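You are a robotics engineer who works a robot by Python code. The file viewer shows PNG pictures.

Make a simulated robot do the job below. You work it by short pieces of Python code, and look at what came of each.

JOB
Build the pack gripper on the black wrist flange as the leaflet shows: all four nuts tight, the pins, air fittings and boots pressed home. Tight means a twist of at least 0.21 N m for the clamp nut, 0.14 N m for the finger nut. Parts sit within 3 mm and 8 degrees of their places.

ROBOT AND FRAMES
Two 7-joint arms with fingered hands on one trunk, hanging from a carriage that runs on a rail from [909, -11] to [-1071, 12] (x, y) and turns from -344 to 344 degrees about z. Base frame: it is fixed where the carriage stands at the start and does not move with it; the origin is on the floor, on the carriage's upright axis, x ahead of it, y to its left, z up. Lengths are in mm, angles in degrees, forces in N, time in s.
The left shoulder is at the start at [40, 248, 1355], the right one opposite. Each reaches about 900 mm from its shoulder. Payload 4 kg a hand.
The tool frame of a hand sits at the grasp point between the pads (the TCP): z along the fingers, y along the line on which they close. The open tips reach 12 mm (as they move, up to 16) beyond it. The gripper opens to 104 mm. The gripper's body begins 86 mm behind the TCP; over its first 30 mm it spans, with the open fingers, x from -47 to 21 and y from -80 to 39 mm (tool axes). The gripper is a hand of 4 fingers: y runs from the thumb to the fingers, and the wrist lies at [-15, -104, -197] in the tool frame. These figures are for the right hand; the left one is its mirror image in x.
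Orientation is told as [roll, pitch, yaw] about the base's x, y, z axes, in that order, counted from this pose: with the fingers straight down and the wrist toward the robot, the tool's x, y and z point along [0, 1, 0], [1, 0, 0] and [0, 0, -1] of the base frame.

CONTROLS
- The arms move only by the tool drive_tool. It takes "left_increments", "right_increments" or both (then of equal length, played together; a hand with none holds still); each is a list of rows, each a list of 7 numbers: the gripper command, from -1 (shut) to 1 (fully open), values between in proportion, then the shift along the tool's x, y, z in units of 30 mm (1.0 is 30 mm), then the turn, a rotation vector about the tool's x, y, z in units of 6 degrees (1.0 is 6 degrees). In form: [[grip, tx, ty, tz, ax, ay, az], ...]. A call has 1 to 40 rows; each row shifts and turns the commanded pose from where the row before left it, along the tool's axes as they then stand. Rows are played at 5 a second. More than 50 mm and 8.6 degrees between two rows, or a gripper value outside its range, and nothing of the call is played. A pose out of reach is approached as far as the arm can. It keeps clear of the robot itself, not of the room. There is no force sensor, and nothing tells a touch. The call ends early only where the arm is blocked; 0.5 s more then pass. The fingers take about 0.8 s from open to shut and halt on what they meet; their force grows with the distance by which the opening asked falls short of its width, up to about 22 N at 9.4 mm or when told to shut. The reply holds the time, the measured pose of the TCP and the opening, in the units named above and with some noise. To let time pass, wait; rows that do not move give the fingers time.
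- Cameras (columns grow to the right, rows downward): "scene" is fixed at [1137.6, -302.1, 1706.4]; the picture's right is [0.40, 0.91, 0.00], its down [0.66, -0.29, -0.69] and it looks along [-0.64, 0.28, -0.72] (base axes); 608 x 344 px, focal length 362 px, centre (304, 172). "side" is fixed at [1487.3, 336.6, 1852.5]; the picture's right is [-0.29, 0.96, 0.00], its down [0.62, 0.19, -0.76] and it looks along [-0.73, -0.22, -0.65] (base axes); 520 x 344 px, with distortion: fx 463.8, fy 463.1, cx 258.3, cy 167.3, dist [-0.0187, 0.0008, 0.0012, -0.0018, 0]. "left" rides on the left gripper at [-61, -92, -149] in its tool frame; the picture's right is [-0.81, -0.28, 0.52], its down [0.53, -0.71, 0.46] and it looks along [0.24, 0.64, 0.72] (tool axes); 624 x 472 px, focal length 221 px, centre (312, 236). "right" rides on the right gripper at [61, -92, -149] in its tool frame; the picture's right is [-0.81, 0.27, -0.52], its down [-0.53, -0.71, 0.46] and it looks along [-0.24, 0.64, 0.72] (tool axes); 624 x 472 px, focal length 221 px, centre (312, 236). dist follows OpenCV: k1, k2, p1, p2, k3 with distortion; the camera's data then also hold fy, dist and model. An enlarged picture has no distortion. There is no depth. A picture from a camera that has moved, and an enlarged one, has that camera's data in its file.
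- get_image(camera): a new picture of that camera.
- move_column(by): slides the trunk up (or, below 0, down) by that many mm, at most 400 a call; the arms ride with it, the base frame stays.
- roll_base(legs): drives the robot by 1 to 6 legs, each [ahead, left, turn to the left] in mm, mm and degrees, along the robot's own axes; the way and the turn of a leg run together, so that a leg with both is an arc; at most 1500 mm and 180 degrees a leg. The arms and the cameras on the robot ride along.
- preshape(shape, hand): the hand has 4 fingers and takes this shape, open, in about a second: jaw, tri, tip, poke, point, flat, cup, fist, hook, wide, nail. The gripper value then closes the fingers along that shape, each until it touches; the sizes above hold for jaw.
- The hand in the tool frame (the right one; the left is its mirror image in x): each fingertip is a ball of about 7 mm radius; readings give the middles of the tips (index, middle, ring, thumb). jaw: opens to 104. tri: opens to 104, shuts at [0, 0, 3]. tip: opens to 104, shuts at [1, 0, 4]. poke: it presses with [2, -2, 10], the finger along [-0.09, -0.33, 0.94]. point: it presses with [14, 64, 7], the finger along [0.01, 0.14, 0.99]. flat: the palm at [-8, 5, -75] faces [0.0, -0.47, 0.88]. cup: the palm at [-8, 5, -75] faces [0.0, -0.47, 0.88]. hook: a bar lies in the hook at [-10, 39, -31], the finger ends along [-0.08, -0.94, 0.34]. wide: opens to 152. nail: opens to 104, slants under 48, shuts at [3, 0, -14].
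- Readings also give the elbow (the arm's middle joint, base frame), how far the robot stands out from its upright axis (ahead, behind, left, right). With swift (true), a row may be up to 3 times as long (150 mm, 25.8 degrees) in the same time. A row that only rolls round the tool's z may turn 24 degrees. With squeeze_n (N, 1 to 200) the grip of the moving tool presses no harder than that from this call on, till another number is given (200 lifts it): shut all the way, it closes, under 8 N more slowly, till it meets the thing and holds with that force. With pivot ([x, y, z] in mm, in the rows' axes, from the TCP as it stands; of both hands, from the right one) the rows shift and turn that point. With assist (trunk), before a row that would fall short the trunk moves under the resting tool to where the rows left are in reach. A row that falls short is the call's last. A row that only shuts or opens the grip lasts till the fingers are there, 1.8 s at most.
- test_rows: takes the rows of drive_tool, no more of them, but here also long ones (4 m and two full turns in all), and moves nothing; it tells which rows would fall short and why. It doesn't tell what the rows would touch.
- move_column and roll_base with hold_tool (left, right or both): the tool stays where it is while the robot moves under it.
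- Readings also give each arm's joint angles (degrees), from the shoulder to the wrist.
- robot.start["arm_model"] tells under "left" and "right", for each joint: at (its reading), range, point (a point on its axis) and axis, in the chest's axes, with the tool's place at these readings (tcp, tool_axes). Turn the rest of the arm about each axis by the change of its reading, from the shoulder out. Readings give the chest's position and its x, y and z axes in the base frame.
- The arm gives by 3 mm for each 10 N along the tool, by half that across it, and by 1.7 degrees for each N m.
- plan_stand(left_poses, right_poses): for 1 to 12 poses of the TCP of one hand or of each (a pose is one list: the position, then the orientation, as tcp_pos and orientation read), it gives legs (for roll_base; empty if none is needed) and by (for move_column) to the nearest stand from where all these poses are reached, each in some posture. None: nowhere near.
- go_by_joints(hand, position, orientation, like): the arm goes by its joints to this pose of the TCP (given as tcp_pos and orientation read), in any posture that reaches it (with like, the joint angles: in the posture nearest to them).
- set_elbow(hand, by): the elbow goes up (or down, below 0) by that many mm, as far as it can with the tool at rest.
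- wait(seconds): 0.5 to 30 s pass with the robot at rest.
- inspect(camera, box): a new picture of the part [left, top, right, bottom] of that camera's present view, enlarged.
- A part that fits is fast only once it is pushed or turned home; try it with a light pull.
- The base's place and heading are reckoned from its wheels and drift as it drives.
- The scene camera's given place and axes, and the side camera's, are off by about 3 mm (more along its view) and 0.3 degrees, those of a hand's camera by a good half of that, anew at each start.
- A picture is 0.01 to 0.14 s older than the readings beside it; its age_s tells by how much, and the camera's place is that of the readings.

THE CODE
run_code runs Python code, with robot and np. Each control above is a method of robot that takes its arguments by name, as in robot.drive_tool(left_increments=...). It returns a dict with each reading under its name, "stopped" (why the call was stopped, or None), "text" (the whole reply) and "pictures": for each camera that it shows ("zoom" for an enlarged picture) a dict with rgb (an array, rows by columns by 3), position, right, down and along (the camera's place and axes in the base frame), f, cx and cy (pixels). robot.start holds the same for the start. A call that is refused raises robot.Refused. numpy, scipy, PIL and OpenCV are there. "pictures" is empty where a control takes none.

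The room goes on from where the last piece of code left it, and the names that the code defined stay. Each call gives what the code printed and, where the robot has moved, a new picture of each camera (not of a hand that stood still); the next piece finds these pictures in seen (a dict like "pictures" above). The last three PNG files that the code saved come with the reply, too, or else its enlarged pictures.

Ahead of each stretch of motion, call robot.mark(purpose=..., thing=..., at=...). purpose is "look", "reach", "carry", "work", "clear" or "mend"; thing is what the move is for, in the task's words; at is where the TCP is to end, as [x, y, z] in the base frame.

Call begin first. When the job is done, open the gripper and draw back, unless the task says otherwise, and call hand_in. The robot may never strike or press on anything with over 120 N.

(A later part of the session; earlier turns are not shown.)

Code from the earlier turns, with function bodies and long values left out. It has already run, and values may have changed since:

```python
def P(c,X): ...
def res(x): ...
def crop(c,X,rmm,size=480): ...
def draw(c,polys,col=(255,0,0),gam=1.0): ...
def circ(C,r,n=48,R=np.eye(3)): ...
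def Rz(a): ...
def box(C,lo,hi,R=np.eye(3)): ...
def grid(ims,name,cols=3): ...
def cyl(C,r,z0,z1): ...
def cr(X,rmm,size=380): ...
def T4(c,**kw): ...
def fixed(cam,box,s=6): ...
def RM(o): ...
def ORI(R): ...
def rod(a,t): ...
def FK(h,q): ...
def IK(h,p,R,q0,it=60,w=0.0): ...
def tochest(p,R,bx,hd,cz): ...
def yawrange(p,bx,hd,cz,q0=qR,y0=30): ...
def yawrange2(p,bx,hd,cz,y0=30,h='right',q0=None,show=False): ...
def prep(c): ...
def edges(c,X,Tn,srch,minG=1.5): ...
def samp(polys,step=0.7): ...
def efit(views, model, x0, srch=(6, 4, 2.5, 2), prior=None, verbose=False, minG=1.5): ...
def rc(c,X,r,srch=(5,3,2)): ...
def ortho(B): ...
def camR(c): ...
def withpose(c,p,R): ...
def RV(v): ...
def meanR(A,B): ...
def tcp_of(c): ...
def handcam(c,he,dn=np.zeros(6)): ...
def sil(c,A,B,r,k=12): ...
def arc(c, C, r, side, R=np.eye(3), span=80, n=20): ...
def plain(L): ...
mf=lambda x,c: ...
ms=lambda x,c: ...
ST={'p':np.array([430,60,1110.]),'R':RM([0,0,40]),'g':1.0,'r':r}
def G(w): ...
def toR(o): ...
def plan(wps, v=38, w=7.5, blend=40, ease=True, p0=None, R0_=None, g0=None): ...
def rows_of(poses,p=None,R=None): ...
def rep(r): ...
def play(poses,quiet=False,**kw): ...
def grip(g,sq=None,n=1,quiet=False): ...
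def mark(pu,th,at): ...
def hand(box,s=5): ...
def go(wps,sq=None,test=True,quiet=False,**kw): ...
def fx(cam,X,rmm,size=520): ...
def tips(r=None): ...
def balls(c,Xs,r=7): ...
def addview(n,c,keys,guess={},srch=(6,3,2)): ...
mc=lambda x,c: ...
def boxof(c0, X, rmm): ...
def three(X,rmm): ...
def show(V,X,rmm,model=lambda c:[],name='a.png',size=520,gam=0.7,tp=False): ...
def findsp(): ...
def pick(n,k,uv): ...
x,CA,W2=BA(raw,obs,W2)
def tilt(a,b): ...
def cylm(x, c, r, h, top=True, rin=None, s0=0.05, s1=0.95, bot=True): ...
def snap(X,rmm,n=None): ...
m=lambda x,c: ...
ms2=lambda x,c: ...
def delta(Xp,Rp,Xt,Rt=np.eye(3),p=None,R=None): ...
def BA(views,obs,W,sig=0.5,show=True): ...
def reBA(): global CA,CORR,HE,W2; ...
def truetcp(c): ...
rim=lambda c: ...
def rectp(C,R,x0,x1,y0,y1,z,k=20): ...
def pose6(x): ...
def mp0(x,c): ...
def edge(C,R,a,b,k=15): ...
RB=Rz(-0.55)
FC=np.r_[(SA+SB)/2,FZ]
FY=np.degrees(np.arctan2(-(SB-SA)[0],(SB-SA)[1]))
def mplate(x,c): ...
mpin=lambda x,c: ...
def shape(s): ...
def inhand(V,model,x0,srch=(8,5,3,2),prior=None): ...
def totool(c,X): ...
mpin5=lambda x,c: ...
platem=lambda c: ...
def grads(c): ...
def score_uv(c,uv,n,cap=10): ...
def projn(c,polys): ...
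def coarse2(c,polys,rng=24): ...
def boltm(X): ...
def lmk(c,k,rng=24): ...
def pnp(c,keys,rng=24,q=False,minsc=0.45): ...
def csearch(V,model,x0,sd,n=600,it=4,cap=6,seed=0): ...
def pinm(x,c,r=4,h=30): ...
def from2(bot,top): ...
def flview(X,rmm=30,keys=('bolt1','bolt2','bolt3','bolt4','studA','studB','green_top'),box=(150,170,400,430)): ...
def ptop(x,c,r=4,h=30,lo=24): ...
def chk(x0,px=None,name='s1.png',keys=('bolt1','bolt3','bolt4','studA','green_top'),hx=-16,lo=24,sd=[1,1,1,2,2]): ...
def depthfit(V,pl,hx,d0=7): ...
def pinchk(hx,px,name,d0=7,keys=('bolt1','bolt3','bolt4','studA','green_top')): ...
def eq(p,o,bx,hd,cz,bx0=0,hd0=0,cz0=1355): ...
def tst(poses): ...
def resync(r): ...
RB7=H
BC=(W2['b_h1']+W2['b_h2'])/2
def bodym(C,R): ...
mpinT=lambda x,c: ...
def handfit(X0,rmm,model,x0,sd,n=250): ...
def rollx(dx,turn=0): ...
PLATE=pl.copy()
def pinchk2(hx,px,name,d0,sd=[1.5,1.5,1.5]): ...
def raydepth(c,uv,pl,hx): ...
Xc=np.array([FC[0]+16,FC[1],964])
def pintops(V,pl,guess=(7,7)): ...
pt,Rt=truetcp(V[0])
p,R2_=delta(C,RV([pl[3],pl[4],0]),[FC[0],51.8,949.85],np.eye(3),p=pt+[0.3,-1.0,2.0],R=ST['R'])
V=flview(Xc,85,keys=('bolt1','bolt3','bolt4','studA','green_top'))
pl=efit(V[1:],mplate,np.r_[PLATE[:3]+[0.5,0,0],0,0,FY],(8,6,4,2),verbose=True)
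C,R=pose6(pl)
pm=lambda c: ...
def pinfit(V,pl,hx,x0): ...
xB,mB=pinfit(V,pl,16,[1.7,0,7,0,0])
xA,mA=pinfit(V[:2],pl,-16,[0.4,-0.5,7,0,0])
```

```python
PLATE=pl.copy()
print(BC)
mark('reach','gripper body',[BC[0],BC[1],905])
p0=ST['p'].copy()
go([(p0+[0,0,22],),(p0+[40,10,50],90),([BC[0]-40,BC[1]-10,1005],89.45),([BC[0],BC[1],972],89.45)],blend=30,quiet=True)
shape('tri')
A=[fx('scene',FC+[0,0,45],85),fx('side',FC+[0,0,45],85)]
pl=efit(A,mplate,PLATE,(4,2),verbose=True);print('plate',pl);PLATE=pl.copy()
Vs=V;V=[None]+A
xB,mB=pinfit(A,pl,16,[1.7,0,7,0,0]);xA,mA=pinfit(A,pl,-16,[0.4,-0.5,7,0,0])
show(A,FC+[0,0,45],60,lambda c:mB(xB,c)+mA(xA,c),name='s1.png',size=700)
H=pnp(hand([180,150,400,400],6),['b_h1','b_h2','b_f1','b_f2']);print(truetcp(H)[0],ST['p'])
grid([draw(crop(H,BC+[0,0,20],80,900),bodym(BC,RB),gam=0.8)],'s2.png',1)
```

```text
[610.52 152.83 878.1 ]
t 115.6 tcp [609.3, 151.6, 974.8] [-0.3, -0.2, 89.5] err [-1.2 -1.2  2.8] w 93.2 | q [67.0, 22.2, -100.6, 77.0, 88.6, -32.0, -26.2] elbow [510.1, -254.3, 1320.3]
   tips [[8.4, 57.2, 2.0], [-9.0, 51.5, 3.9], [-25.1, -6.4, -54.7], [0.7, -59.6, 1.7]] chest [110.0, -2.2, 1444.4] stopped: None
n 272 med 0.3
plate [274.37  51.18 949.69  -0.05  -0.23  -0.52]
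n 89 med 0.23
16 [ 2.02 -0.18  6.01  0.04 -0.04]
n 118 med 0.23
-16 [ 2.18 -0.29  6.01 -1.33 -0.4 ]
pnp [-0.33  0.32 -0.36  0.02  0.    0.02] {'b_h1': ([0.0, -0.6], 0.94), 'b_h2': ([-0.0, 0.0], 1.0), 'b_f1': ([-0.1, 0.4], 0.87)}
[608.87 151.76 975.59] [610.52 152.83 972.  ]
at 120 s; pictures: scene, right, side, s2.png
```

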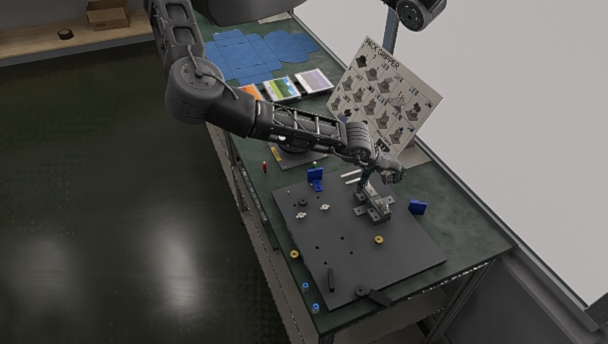

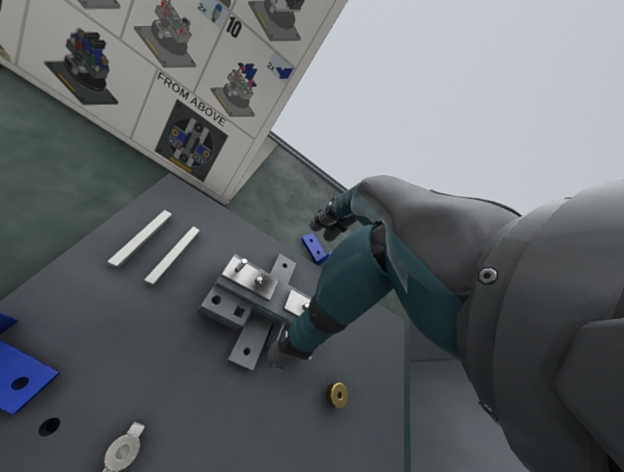

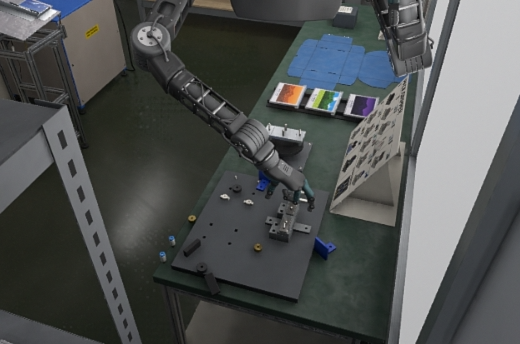

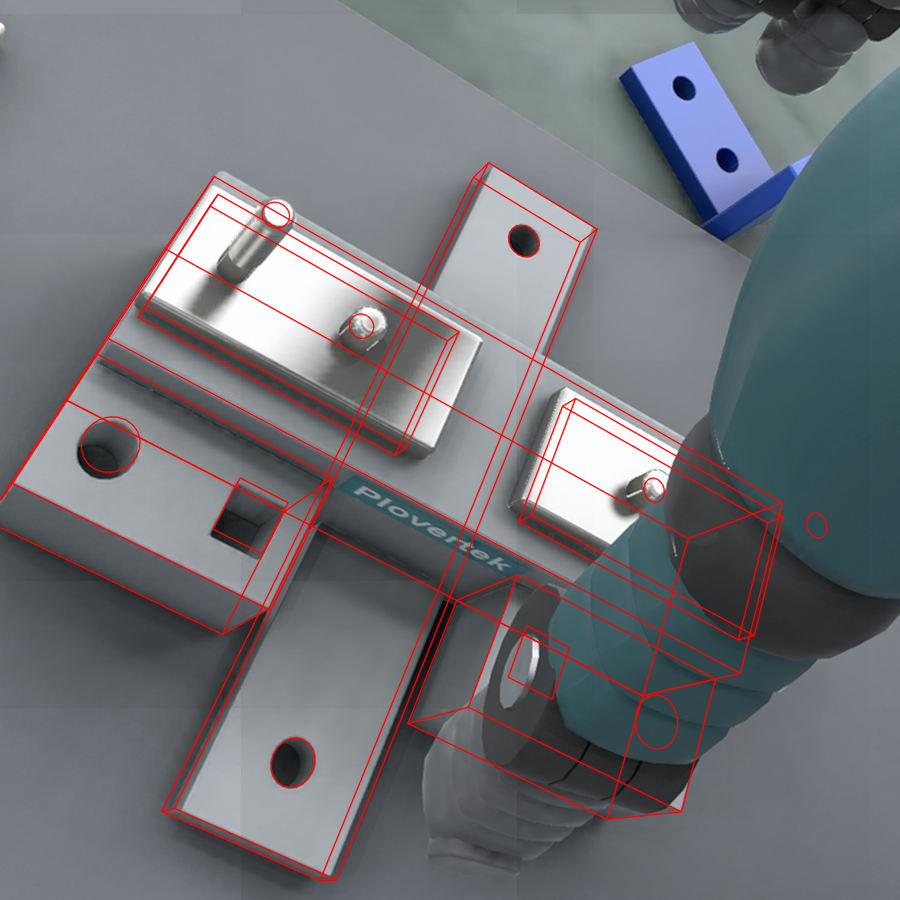

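```python
PLATE=np.array([274.6,51.22,949.87,0,0,-0.58])
pt,Rt=truetcp(H);ST['p']=pt.copy()
VB=[RB7,H,CA['S'],CA['D'],CA['L']]
yb=np.degrees(np.arctan2(-(W2['b_h2']-W2['b_h1'])[0],(W2['b_h2']-W2['b_h1'])[1]));RB=Rz(yb);print(yb)
f=lambda mdl,x0,s=(8,5,3,2):print(efit(VB,mdl,x0,s,verbose=True))
f(lambda x,c:[rectp(BC,RB,x[0],x[1],-x[2],x[2],x[3]),rectp(BC,RB,-x[1],-x[0],-x[2],x[2],x[3])],[8,58,11,40])
f(lambda x,c:[rectp(BC,RB,-x[0],x[0],-x[1],x[1],x[2])],[60,16,35])
f(lambda x,c:[rectp(BC,RB,x[0],x[1],x[2],-16,x[3]),rectp(BC,RB,-x[1],-x[0],x[2],-16,x[3])],[18,60,-38,26])
f(lambda x,c:[rectp(BC,RB,-x[0],x[0],-x[1],x[1],x[2])],[13,64,8])
f(lambda x,c:[circ(BC+RB@[s*x[0],x[1],x[2]],x[3],24) for s in(1,-1)],[51,-28,26,4.2])
f(lambda x,c:[rectp(BC,RB,s*x[0]-x[3],s*x[0]+x[3],x[1]-x[3],x[1]+x[3],x[2],6) for s in(1,-1)],[27,-28,26,4.3])
VB=VB[:2]+VB[4:]
f(lambda x,c:[circ(BC+RB@[s*x[0],0,x[1]],x[2],20) for s in(1,-1)],[50,65,2],(4,3,2))
f(lambda x,c:[circ(BC+RB@[s*x[0],0,x[1]],x[2],20) for s in(1,-1)],[28.3,47,1.6],(4,3,2))
```

```text
-0.652798381837815
n 719 med 0.45
[ 8.5  59.6  10.72 41.63]
n 313 med 0.47
[59.62 16.84 35.7 ]
n 669 med 0.24
[ 18.06  59.88 -37.95  26.06]
n 333 med 0.22
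[12.94 63.92  7.98]
n 217 med 0.29
[ 50.92 -28.04  26.14   4.35]
n 222 med 0.17
[ 26.96 -28.03  26.11   4.34]
n 94 med 0.4
[49.92 65.03  2.05]
n 70 med 0.75
[28.01 47.29  2.11]
at 120 s; pictures: none, as the robot has not moved
```

```python
def bodym(C,R):
    L=box(C,[-60,-17,0],[60,17,36],R)+box(C,[-13,-64,0],[13,64,8],R)
    for s in(1,-1):
        L+=box(C,[s*18,-38,0],[s*60,-17,26],R)+box(C,[s*8,-11,36],[s*60,11,42],R)
        for h,r_ in(([s*50,0,65],2),([s*28,0,48],2),([s*51,-28,26],4.3),([0,s*52,8],3.5)): L.append(circ(C+R@np.array(h),r_,20,R))
        L+=box(C,[s*27-4.3,-32.3,26],[s*27+4.3,-23.7,26],R)[:1]
    return L
def mbody(x,c):
    C,R=pose6(x); L=[rectp(C,R,-13,13,-64,-38,8,8),rectp(C,R,-13,13,30,64,8,8)]
    L=[(np.array(C)+np.array(q,float)@R.T,8) for q in ([[-13,-38,8],[-13,-64,8],[13,-64,8],[13,-38,8]],[[-13,35,8],[-13,64,8],[13,64,8],[13,35,8]])]
    for s in(1,-1):
        L+=[rectp(C,R,s*8.2,s*59.8,-10.8,10.8,42,12),(C+np.array([[s*18,-17,26],[s*18,-38,26],[s*60,-38,26],[s*60,-17,26]])@R.T,12),rectp(C,R,s*27-4.34,s*27+4.34,-32.34,-23.66,26,5)]
        for h,r_ in(([s*51,-28,26],4.33),([0,s*52,8],3.45)): L.append(circ(C+R@np.array(h),r_,20,R))
    v=c['position']-FC; s=np.sign(v[0])
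    L+=[edge(C,R,[s*60,-38,0],[s*60,17,0],15)]
    if v[1]<-60: L+=[edge(C,R,[t*18,-38,0],[t*60,-38,0],12) for t in(1,-1)]+[edge(C,R,[-13,-64,0],[13,-64,0],8)]
    return L
pg=np.array([BC[0],BC[1],906.5])
go([([pg[0],pg[1],945],None,G(48)),(pg,None,G(46))],v=14)
X=BC+[0,0,25];V=three(X,75);V[0]=pnp(hand([180,150,400,420],6),['b_h1','b_h2','b_f1','b_f2']);print(truetcp(V[0])[0]-pg)
show(V,X,70,lambda c:bodym(BC,RB),name='s1.png',tp=True,size=600)
```

```text
t 123.7 tcp [612.5, 153.4, 905.2] [-0.3, -0.2, 89.5] err [ 2.   0.6 -1.3] w 45.9 | q [59.4, 16.6, -99.2, 63.9, 94.3, -29.2, -38.9] elbow [490.0, -226.6, 1275.4]
   tips [[9.5, 30.3, 3.0], [-8.7, 30.0, 3.6], [-25.1, -6.4, -54.7], [0.2, -30.7, 3.8]] chest [110.5, -0.4, 1443.9] stopped: None
pnp [-0.73 -0.36 -0.08  0.01 -0.04  0.06] {'b_h1': ([-0.0, -0.4], 0.83), 'b_f1': ([-0.5, 0.5], 0.74), 'b_f2': ([0.4, -0.2], 0.85)}
[ 1.49  0.08 -0.88]
at 124 s; pictures: scene, right, side, s1.png
```

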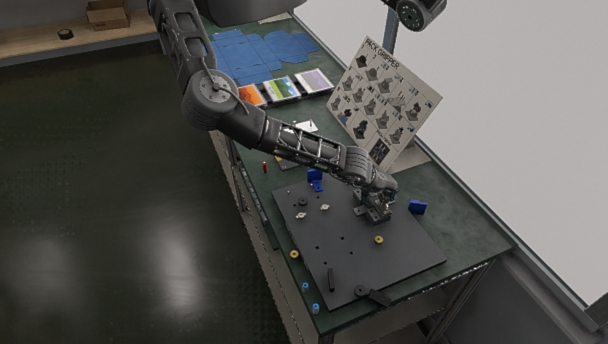

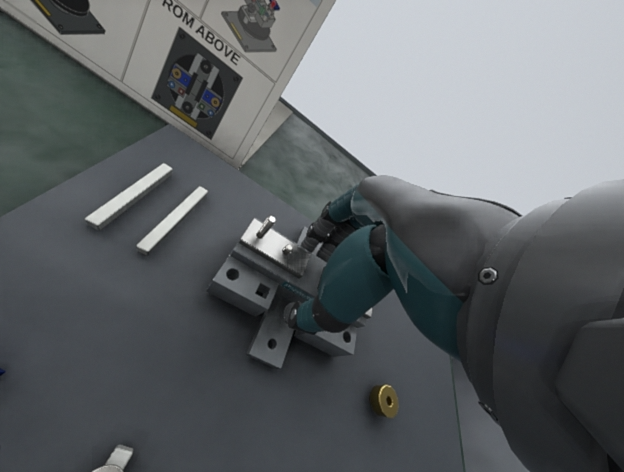

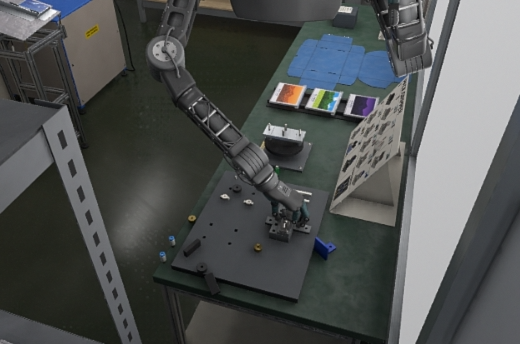

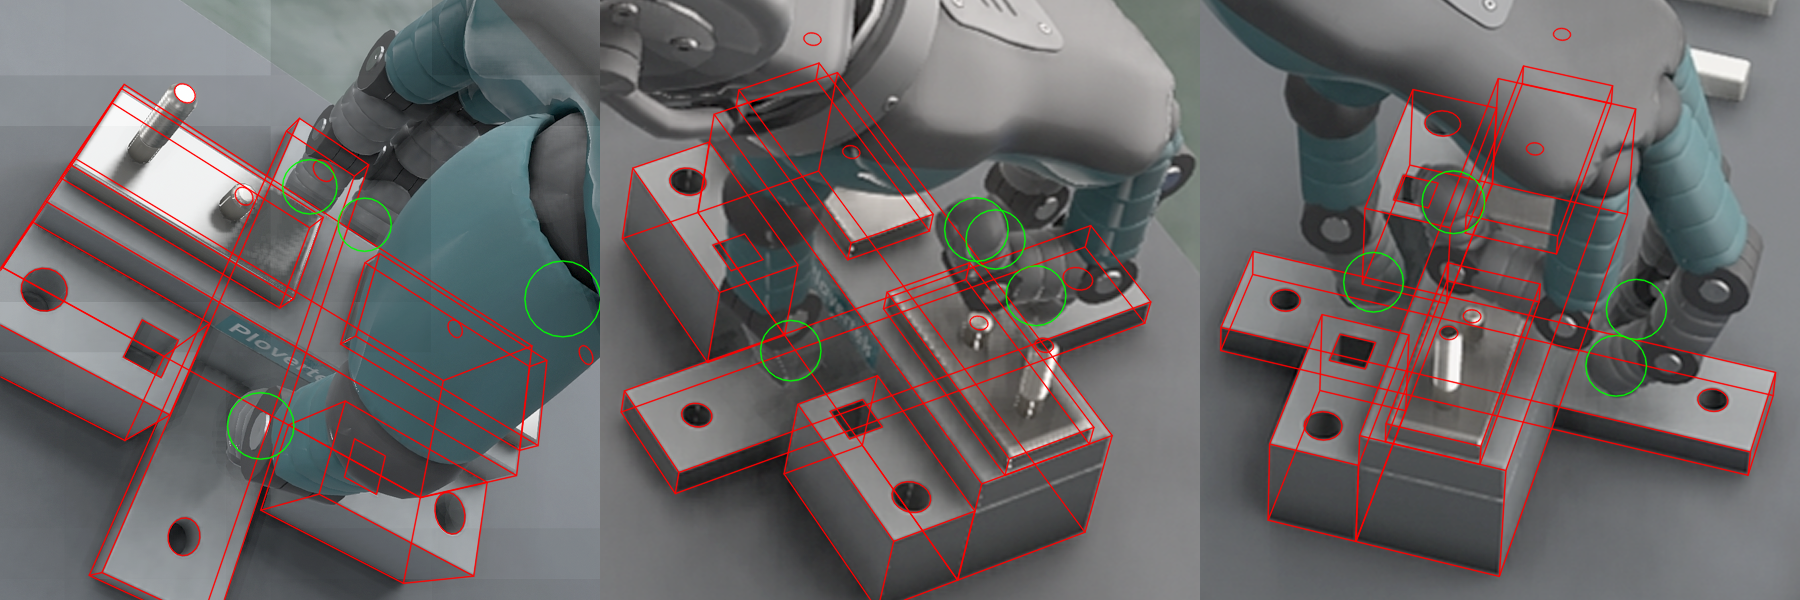

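```python
go([(ST['p']+[-1.2,0,0],)],quiet=True)
grip(-1,sq=200)
mark('carry','gripper body',[FC[0],FC[1],978])
go([(ST['p']+[0,0,25],)],v=10)
X=BC+[0,0,48];V=three(X,75)
xb=efit(V[1:],mbody,np.r_[BC+[0,0,23],0,0,yb],(12,8,5,3,2),verbose=True);print(xb)
C,R=pose6(xb);show(V,X,70,lambda c:bodym(C,R),name='s2.png',size=600)
```

```text
t 125.7 tcp [610.5, 151.9, 906.3] [-0.3, -0.2, 89.5] err [ 1.2 -0.9 -0.2] w 28.2 | q [59.4, 16.8, -99.3, 64.4, 93.9, -28.9, -38.4] elbow [490.5, -228.1, 1276.9]
   tips [[8.4, 21.3, 4.6], [-8.7, 21.0, 3.6], [-25.1, -7.3, -60.5], [-0.1, -21.8, 3.0]] chest [110.5, -0.4, 1443.9] stopped: None
t 127.0 tcp [610.4, 153.1, 932.6] [-0.3, -0.2, 89.5] err [1.1 0.3 1.1] w 27.1 | q [62.2, 18.9, -99.8, 69.3, 91.3, -30.1, -33.4] elbow [497.0, -242.1, 1290.3]
   tips [[8.4, 21.3, 4.6], [-8.7, 21.0, 3.6], [-24.8, -3.9, -66.2], [-0.1, -21.8, 3.0]] chest [110.4, -0.6, 1443.9] stopped: None
n 609 med 0.21
[610.17 153.18 903.24   0.52   0.17  -0.62]
at 127 s; pictures: scene, right, side, s2.png
```

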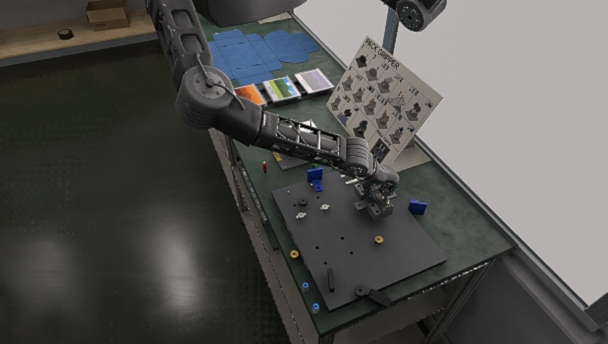

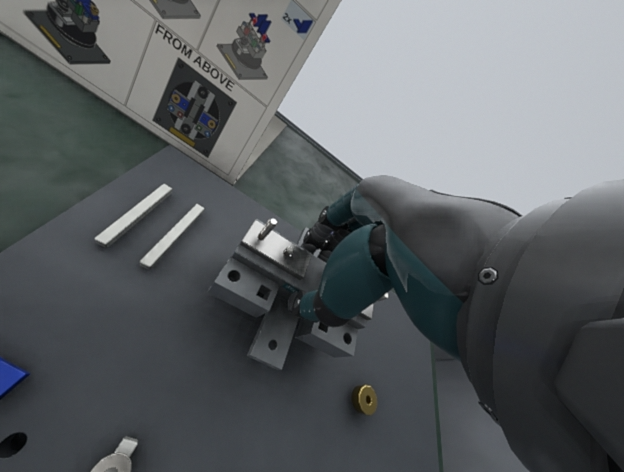

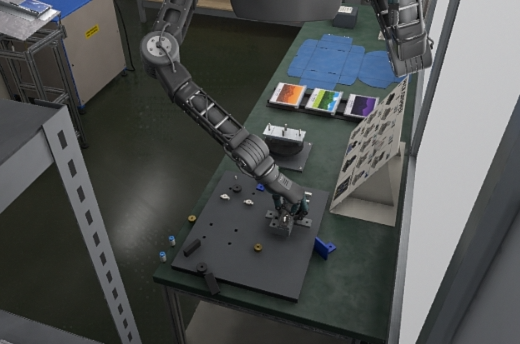

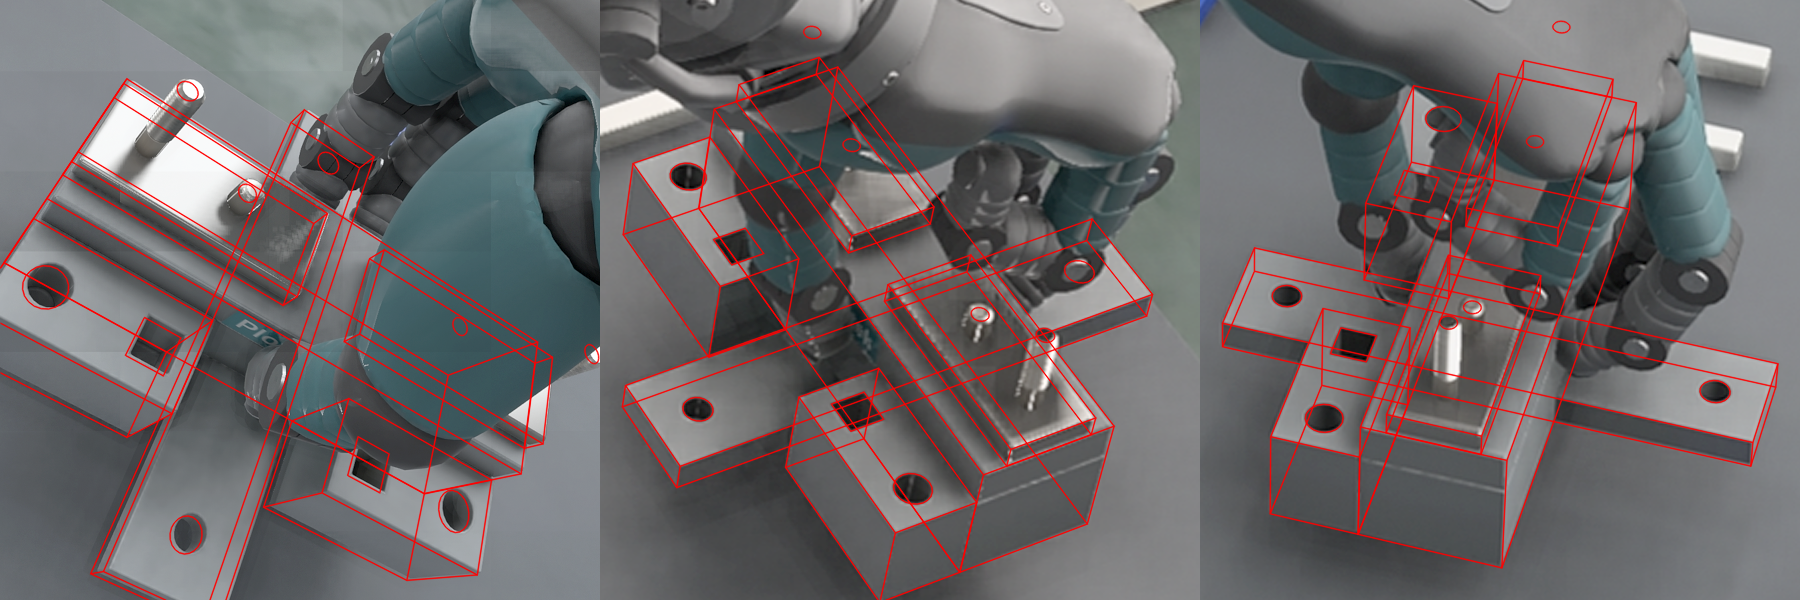

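```python
p0=ST['p'].copy()
go([([p0[0]-40,p0[1]-12,1000],),([FC[0]+70,FC[1]+20,1022],),([FC[0],FC[1],1018],),([FC[0]-0.5,FC[1]-0.3,1010],)],v=28,blend=50)
X=np.array([FC[0],FC[1],1000]);V=flview(X,90,keys=('bolt1','bolt3','bolt4','green_top'),box=(130,170,420,440))
xb=efit(V[1:],mbody,np.r_[FC[:2],981.5,0.5,0,yb],(12,8,5,3,2),verbose=True);print(xb)
xb2=efit(V,mbody,xb,(8,5,3,2),verbose=True);print(xb2)
C,R=pose6(xb2);show(V,X-[0,0,10],75,lambda c:bodym(C,R),name='s1.png',size=600)
```

```text
t 130.6 tcp [274.9, 51.0, 1007.3] [-0.4, -0.1, 89.5] err [ 1.  -0.2 -2.7] w 26.7 | q [46.4, 40.4, -108.0, 136.5, 12.4, -54.5, 35.8] elbow [433.9, -369.7, 1253.2]
   tips [[8.4, 21.3, 4.6], [-8.7, 21.0, 3.6], [-24.8, -3.9, -66.2], [-0.1, -21.8, 3.0]] chest [110.7, -1.5, 1444.4] stopped: None
pnp [-0.99 -0.01 -0.73  0.03  0.04 -0.01] {'bolt1': ([-0.5, -1.3], 0.75), 'bolt3': ([-0.2, 0.4], 0.64), 'bolt4': ([0.3, 0.1], 0.89), 'green_top': ([12.7, 7.9], 0.52)}
n 631 med 0.24
[273.58  51.67 979.27   0.75  -0.02  -0.69]
n 860 med 0.35
[273.94  51.52 979.4    0.7   -0.13  -0.63]
at 131 s; pictures: scene, right, side, s1.png
```

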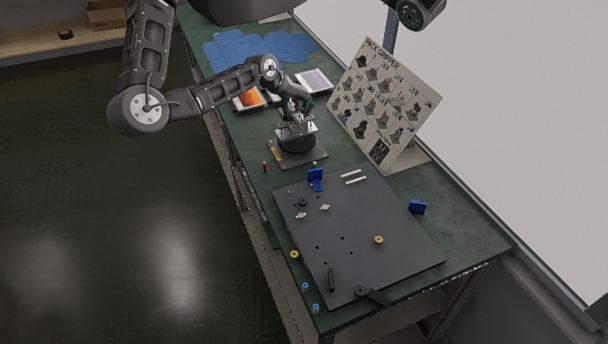

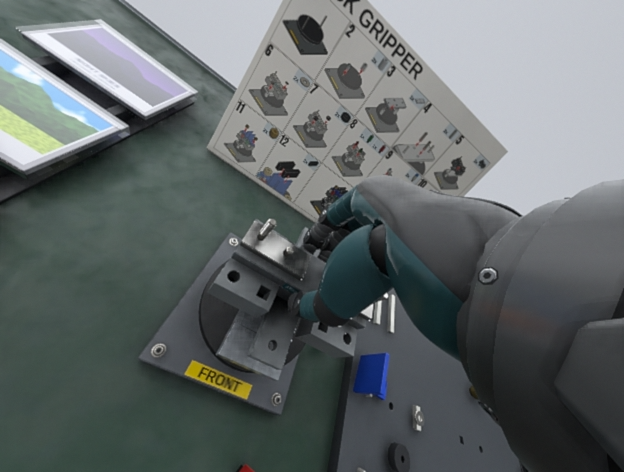

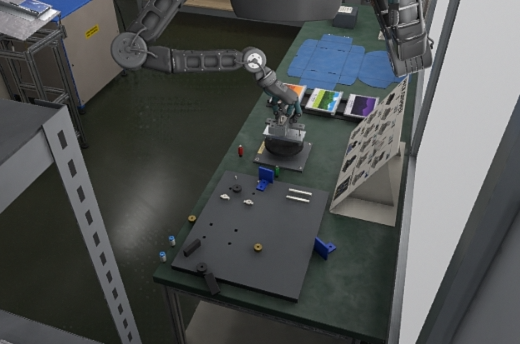

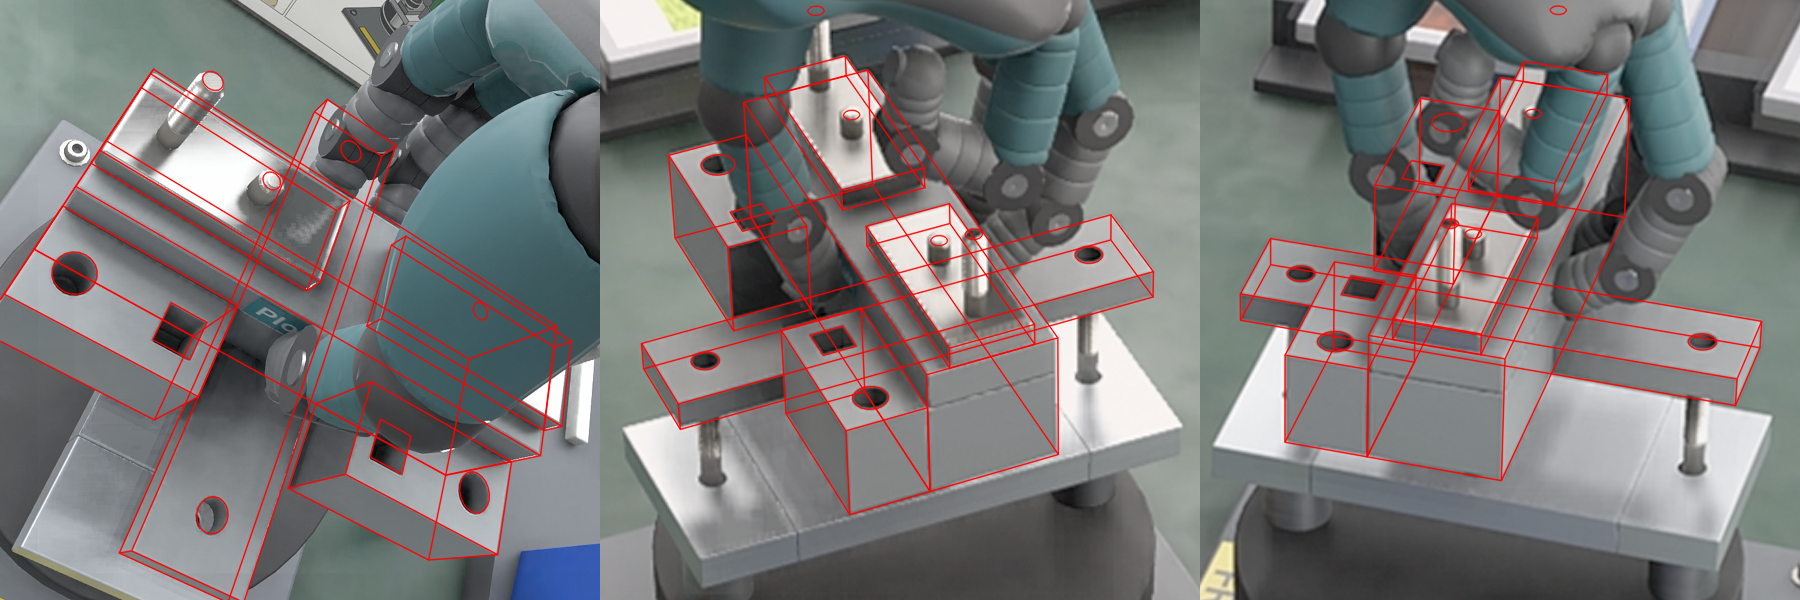

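```python
xm=(xb+xb2)/2;C,R=pose6(xm);TB=np.array([274.9,51.3])
p,R=delta(C,R,[*TB,976.0],Rz(FY))
go([(p,R)],v=3,w=2)
def bodychk(x0,name,zc=990):
    X=np.array([FC[0],FC[1],zc]);V=flview(X,90,keys=('bolt1','bolt3','bolt4'),box=(130,170,420,440))
    xb=efit(V[1:],mbody,x0,(10,7,5,3,2),verbose=True);xb2=efit(V,mbody,xb,(6,4,3,2));print('body',xb,xb2,'tcp',truetcp(V[0])[0],'cmd',ST['p'])
    C,R=pose6(xb);show(V,X-[0,0,10],75,lambda c:bodym(C,R),name=name,size=600); return (xb+xb2)/2,V
xm,V=bodychk(np.r_[TB,976,0,0,FY],'s2.png')
```

```text
t 131.5 tcp [276.9, 52.2, 1005.5] [-0.2, 0.4, 89.5] err [ 1.9  1.  -1.2] w 26.7 | q [46.6, 40.3, -108.0, 135.8, 13.3, -54.3, 35.5] elbow [438.5, -369.5, 1255.7]
   tips [[8.4, 21.3, 4.6], [-8.7, 21.0, 3.6], [-24.8, -3.9, -66.2], [-0.1, -21.8, 3.0]] chest [110.6, -1.5, 1444.4] stopped: None
pnp [-0.62 -0.4  -1.41  0.01  0.03  0.04] {'bolt1': ([-0.3, -0.8], 0.77), 'bolt3': ([-0.2, 0.7], 0.63), 'bolt4': ([0.5, 0.1], 0.89)}
n 629 med 0.24
body [275.68  51.18 976.44   0.26   0.22  -0.59] [275.67  51.18 976.31   0.26   0.15  -0.59] tcp [ 275.89   51.49 1004.33] cmd [ 275.04   51.25 1006.66]
at 132 s; pictures: scene, right, side, s2.png
```

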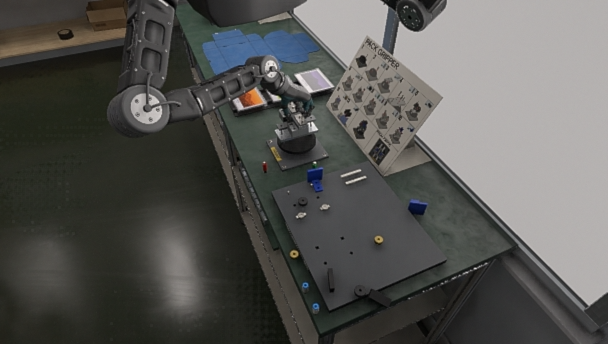

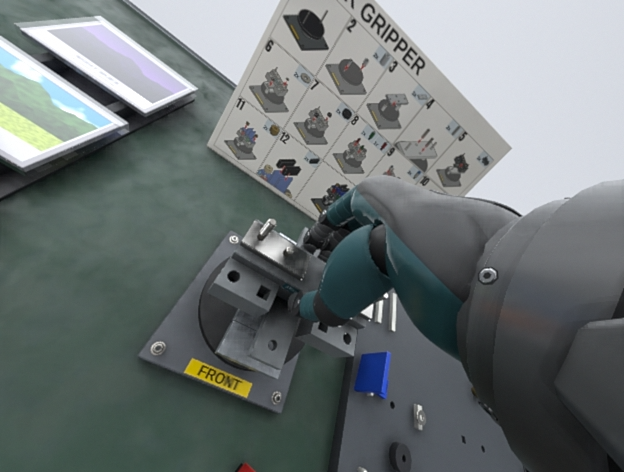

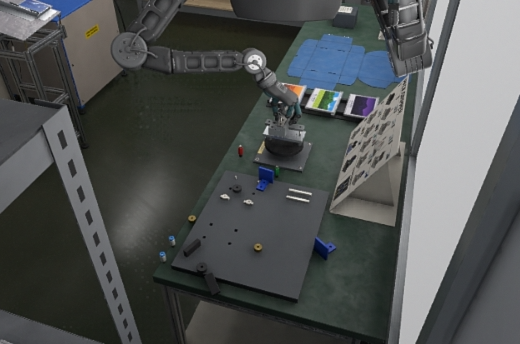

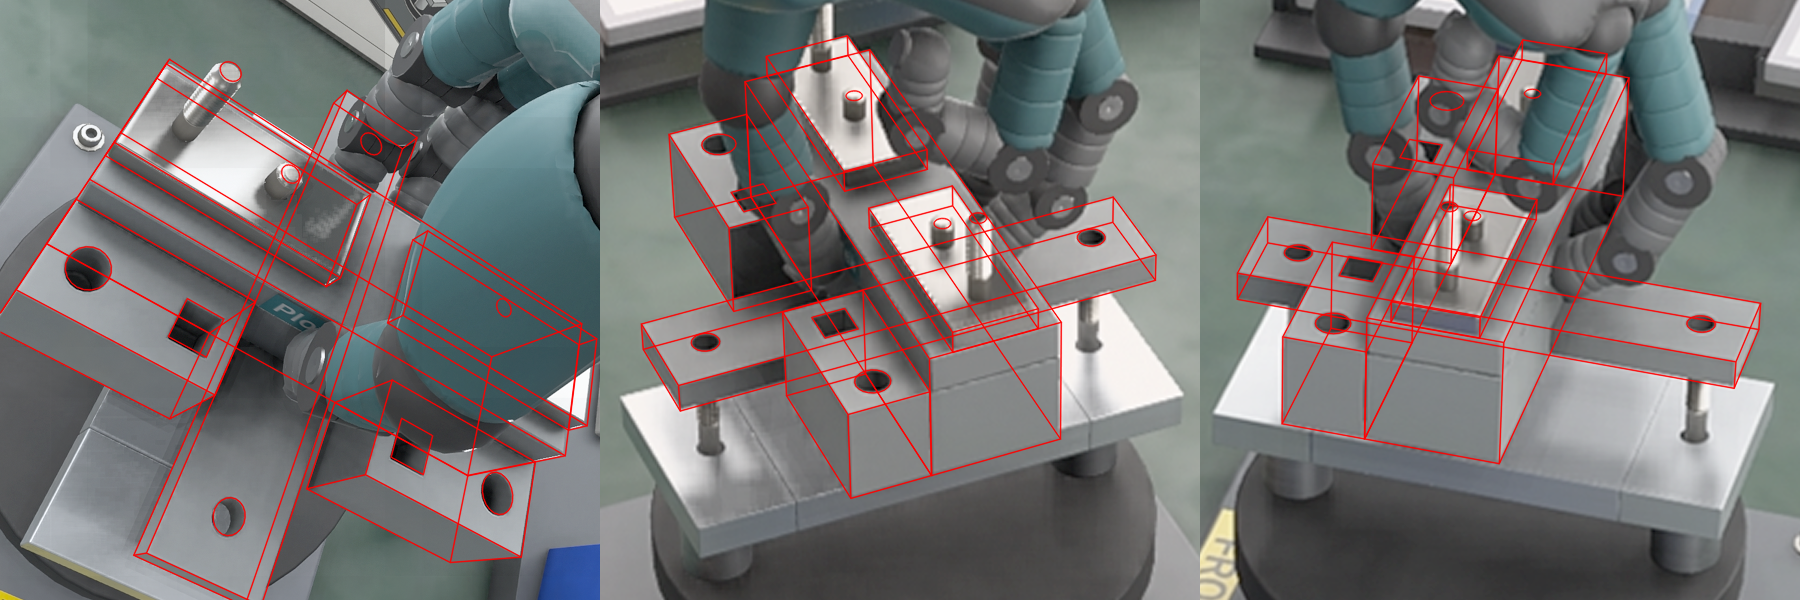

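```python
p0=ST['p']+[-0.9,0.1,0]
go([(p0-[0,0,1.5],),(p0-[0,0,9],)],v=2.5,blend=0)
xm,V=bodychk(np.r_[TB,967.5,0,0,FY],'s1.png')
```

```text
t 132.8 tcp [273.8, 52.8, 998.1] [-0.2, 0.4, 89.6] err [-0.3  1.5  0.4] w 26.9 | q [45.8, 39.9, -108.2, 135.0, 12.3, -53.8, 35.5] elbow [437.3, -365.8, 1249.1]
   tips [[8.4, 21.3, 4.6], [-9.5, 20.0, 3.2], [-24.8, -3.9, -66.2], [-0.1, -21.8, 3.0]] chest [110.5, -1.6, 1444.5] stopped: None
pnp [-0.04 -0.29 -0.29  0.02  0.02  0.04] {'bolt1': ([-0.3, -0.8], 0.74), 'bolt3': ([-0.2, 1.0], 0.64), 'bolt4': ([0.7, -0.1], 0.91)}
n 625 med 0.27
body [274.88  51.83 971.03   0.15  -4.72  -0.61] [274.79  51.9  970.89   0.2   -4.73  -0.6 ] tcp [273.21  52.51 998.31] cmd [274.14  51.35 997.66]
at 133 s; pictures: scene, right, side, s1.png
```

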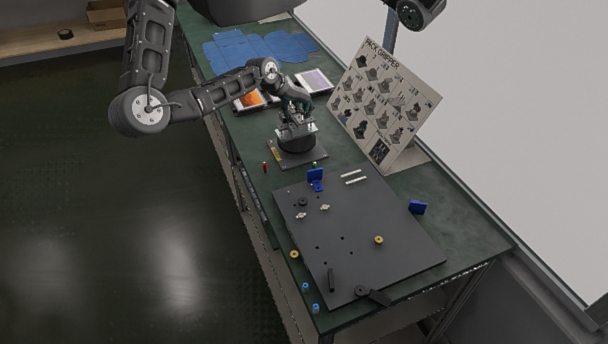

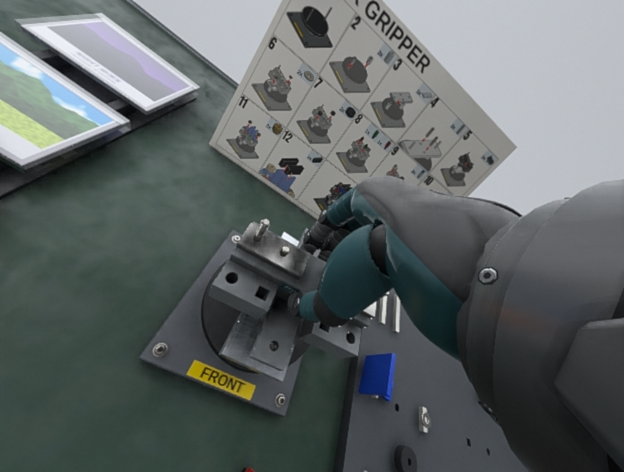

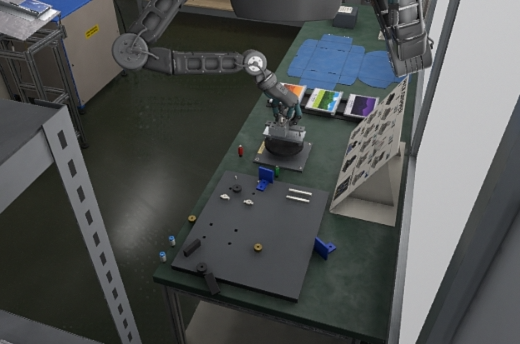

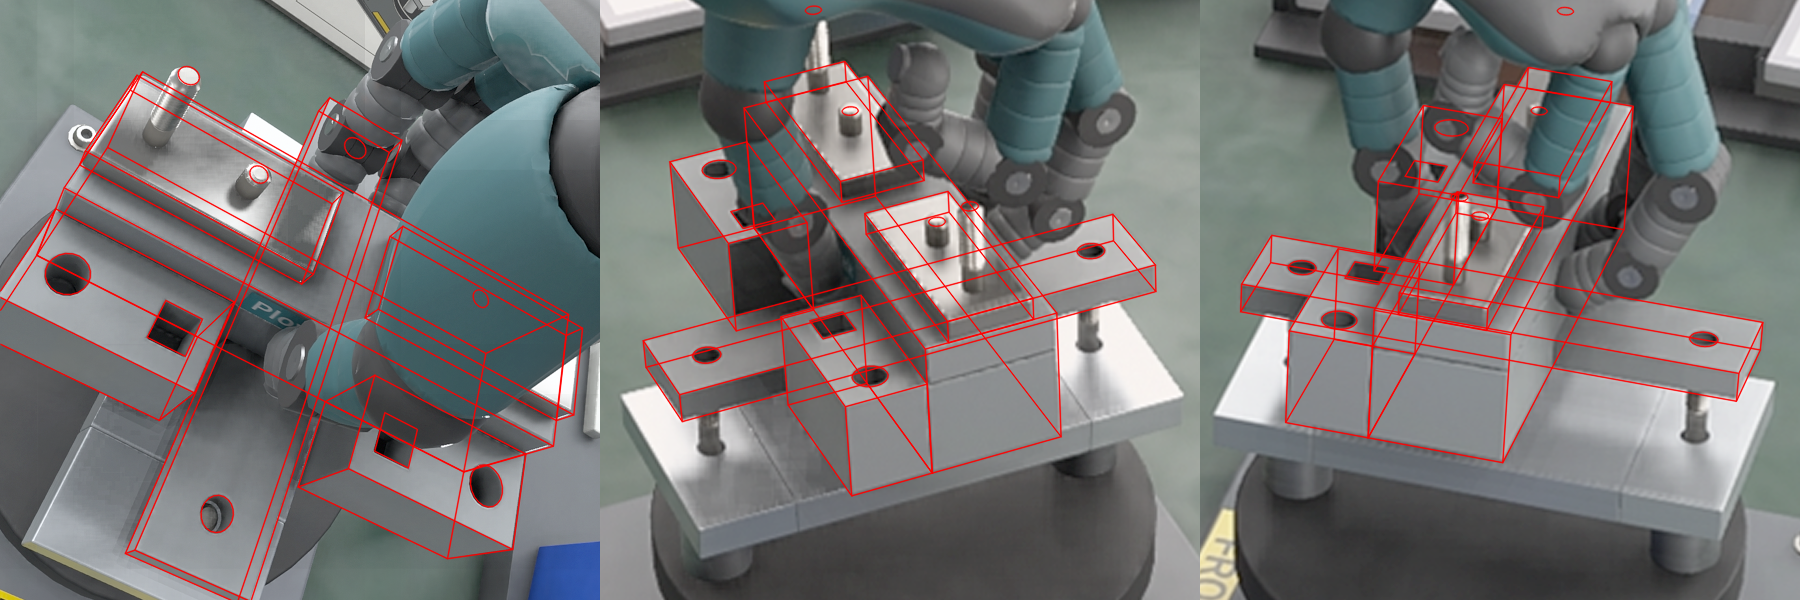

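```python
def mplate_ends(x,c):
    C,R=pose6(x);L=[]
    for s in(1,-1):
        L+=[(C+np.array([[28,s*42,0],[28,s*66,0],[-28,s*66,0],[-28,s*50,0]])@R.T,10),edge(C,R,[28,s*66,-10],[28,s*20,-10],12)]
    if c['position'][1]<-60: L.append(edge(C,R,[-28,-66,-10],[28,-66,-10],15))
    return L
pl=efit(V,mplate_ends,PLATE,(6,4,3,2),verbose=True);print(pl)
C,R=pose6(pl);Cb,Rb=pose6(xm)
for nm,tp,hx in(('A',[-16+0.44,-0.65,23],-16),('B',[16+1.65,0,23],16)): print(nm,Rb.T@(C+R@tp-Cb)-[hx,0,0])
for nm,S_,hy in(('sA',W2['studA'],-52),('sB',W2['studB'],52)): print(nm,Rb.T@(S_-Cb)-[0,hy,0])
show(V,FC+[0,0,50],75,lambda c:mplate_ends(pl,c),name='s2.png',size=600)
```

```text
n 193 med 0.27
[274.94  51.54 950.14  -0.13   0.89  -0.6 ]
A [ 1.15 -0.9   3.66]
B [ 2.2  -0.26  0.4 ]
sA [-0.12 -0.52  3.86]
sB [-0.28 -0.29  2.76]
at 133 s; pictures: s2.png
```

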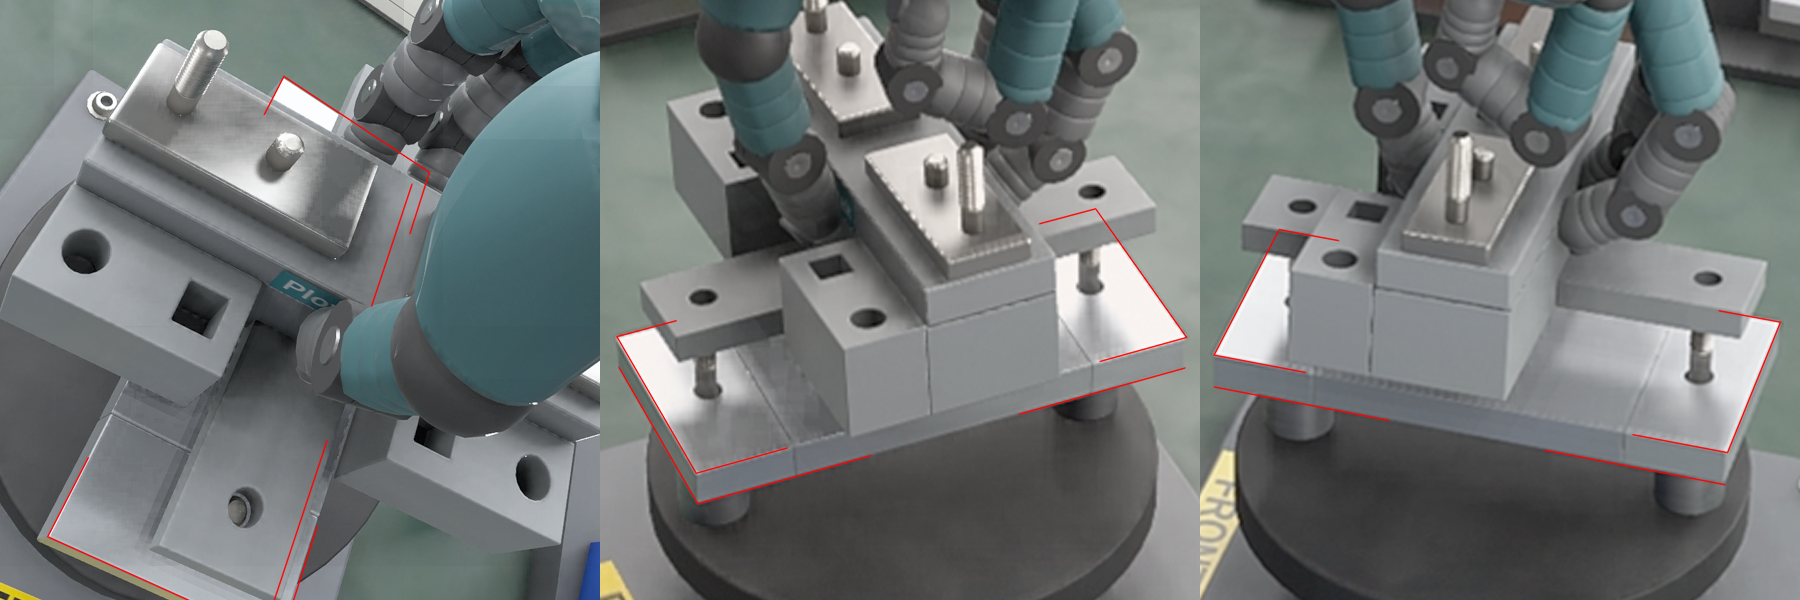

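```python
mark('mend','gripper body',ST['p']+[0,0,9])
go([(ST['p']+[0.5,0,9],)],v=4)
xm,V=bodychk(np.r_[275.5,51.3,976.5,0,-3,FY],'s1.png')
pl=efit(V,mplate_ends,PLATE,(6,4,3,2),verbose=True);print(pl)
```

```text
t 134.0 tcp [276.1, 51.5, 1003.7] [-0.2, 0.4, 89.5] err [ 1.5  0.2 -3. ] w 27.0 | q [46.3, 40.2, -107.8, 135.7, 13.2, -54.4, 35.4] elbow [435.4, -368.4, 1254.2]
   tips [[8.4, 21.3, 4.6], [-9.5, 20.0, 3.2], [-24.8, -3.9, -66.2], [-0.1, -21.8, 3.0]] chest [110.7, -1.6, 1444.4] stopped: None
pnp [-0.99  0.24 -0.35  0.03  0.04  0.05] {'bolt1': ([-0.2, -1.1], 0.76), 'bolt3': ([-0.3, 0.7], 0.66), 'bolt4': ([0.5, -0.1], 0.9)}
n 631 med 0.28
body [275.64  51.66 975.67   0.26  -0.68   0.24] [275.76  51.58 975.7    0.24  -0.58   0.23] tcp [ 275.65   51.95 1003.59] cmd [ 274.64   51.35 1006.66]
n 203 med 0.35
[274.68  51.46 949.95  -0.28  -0.66  -0.6 ]
at 134 s; pictures: scene, right, side, s1.png
```

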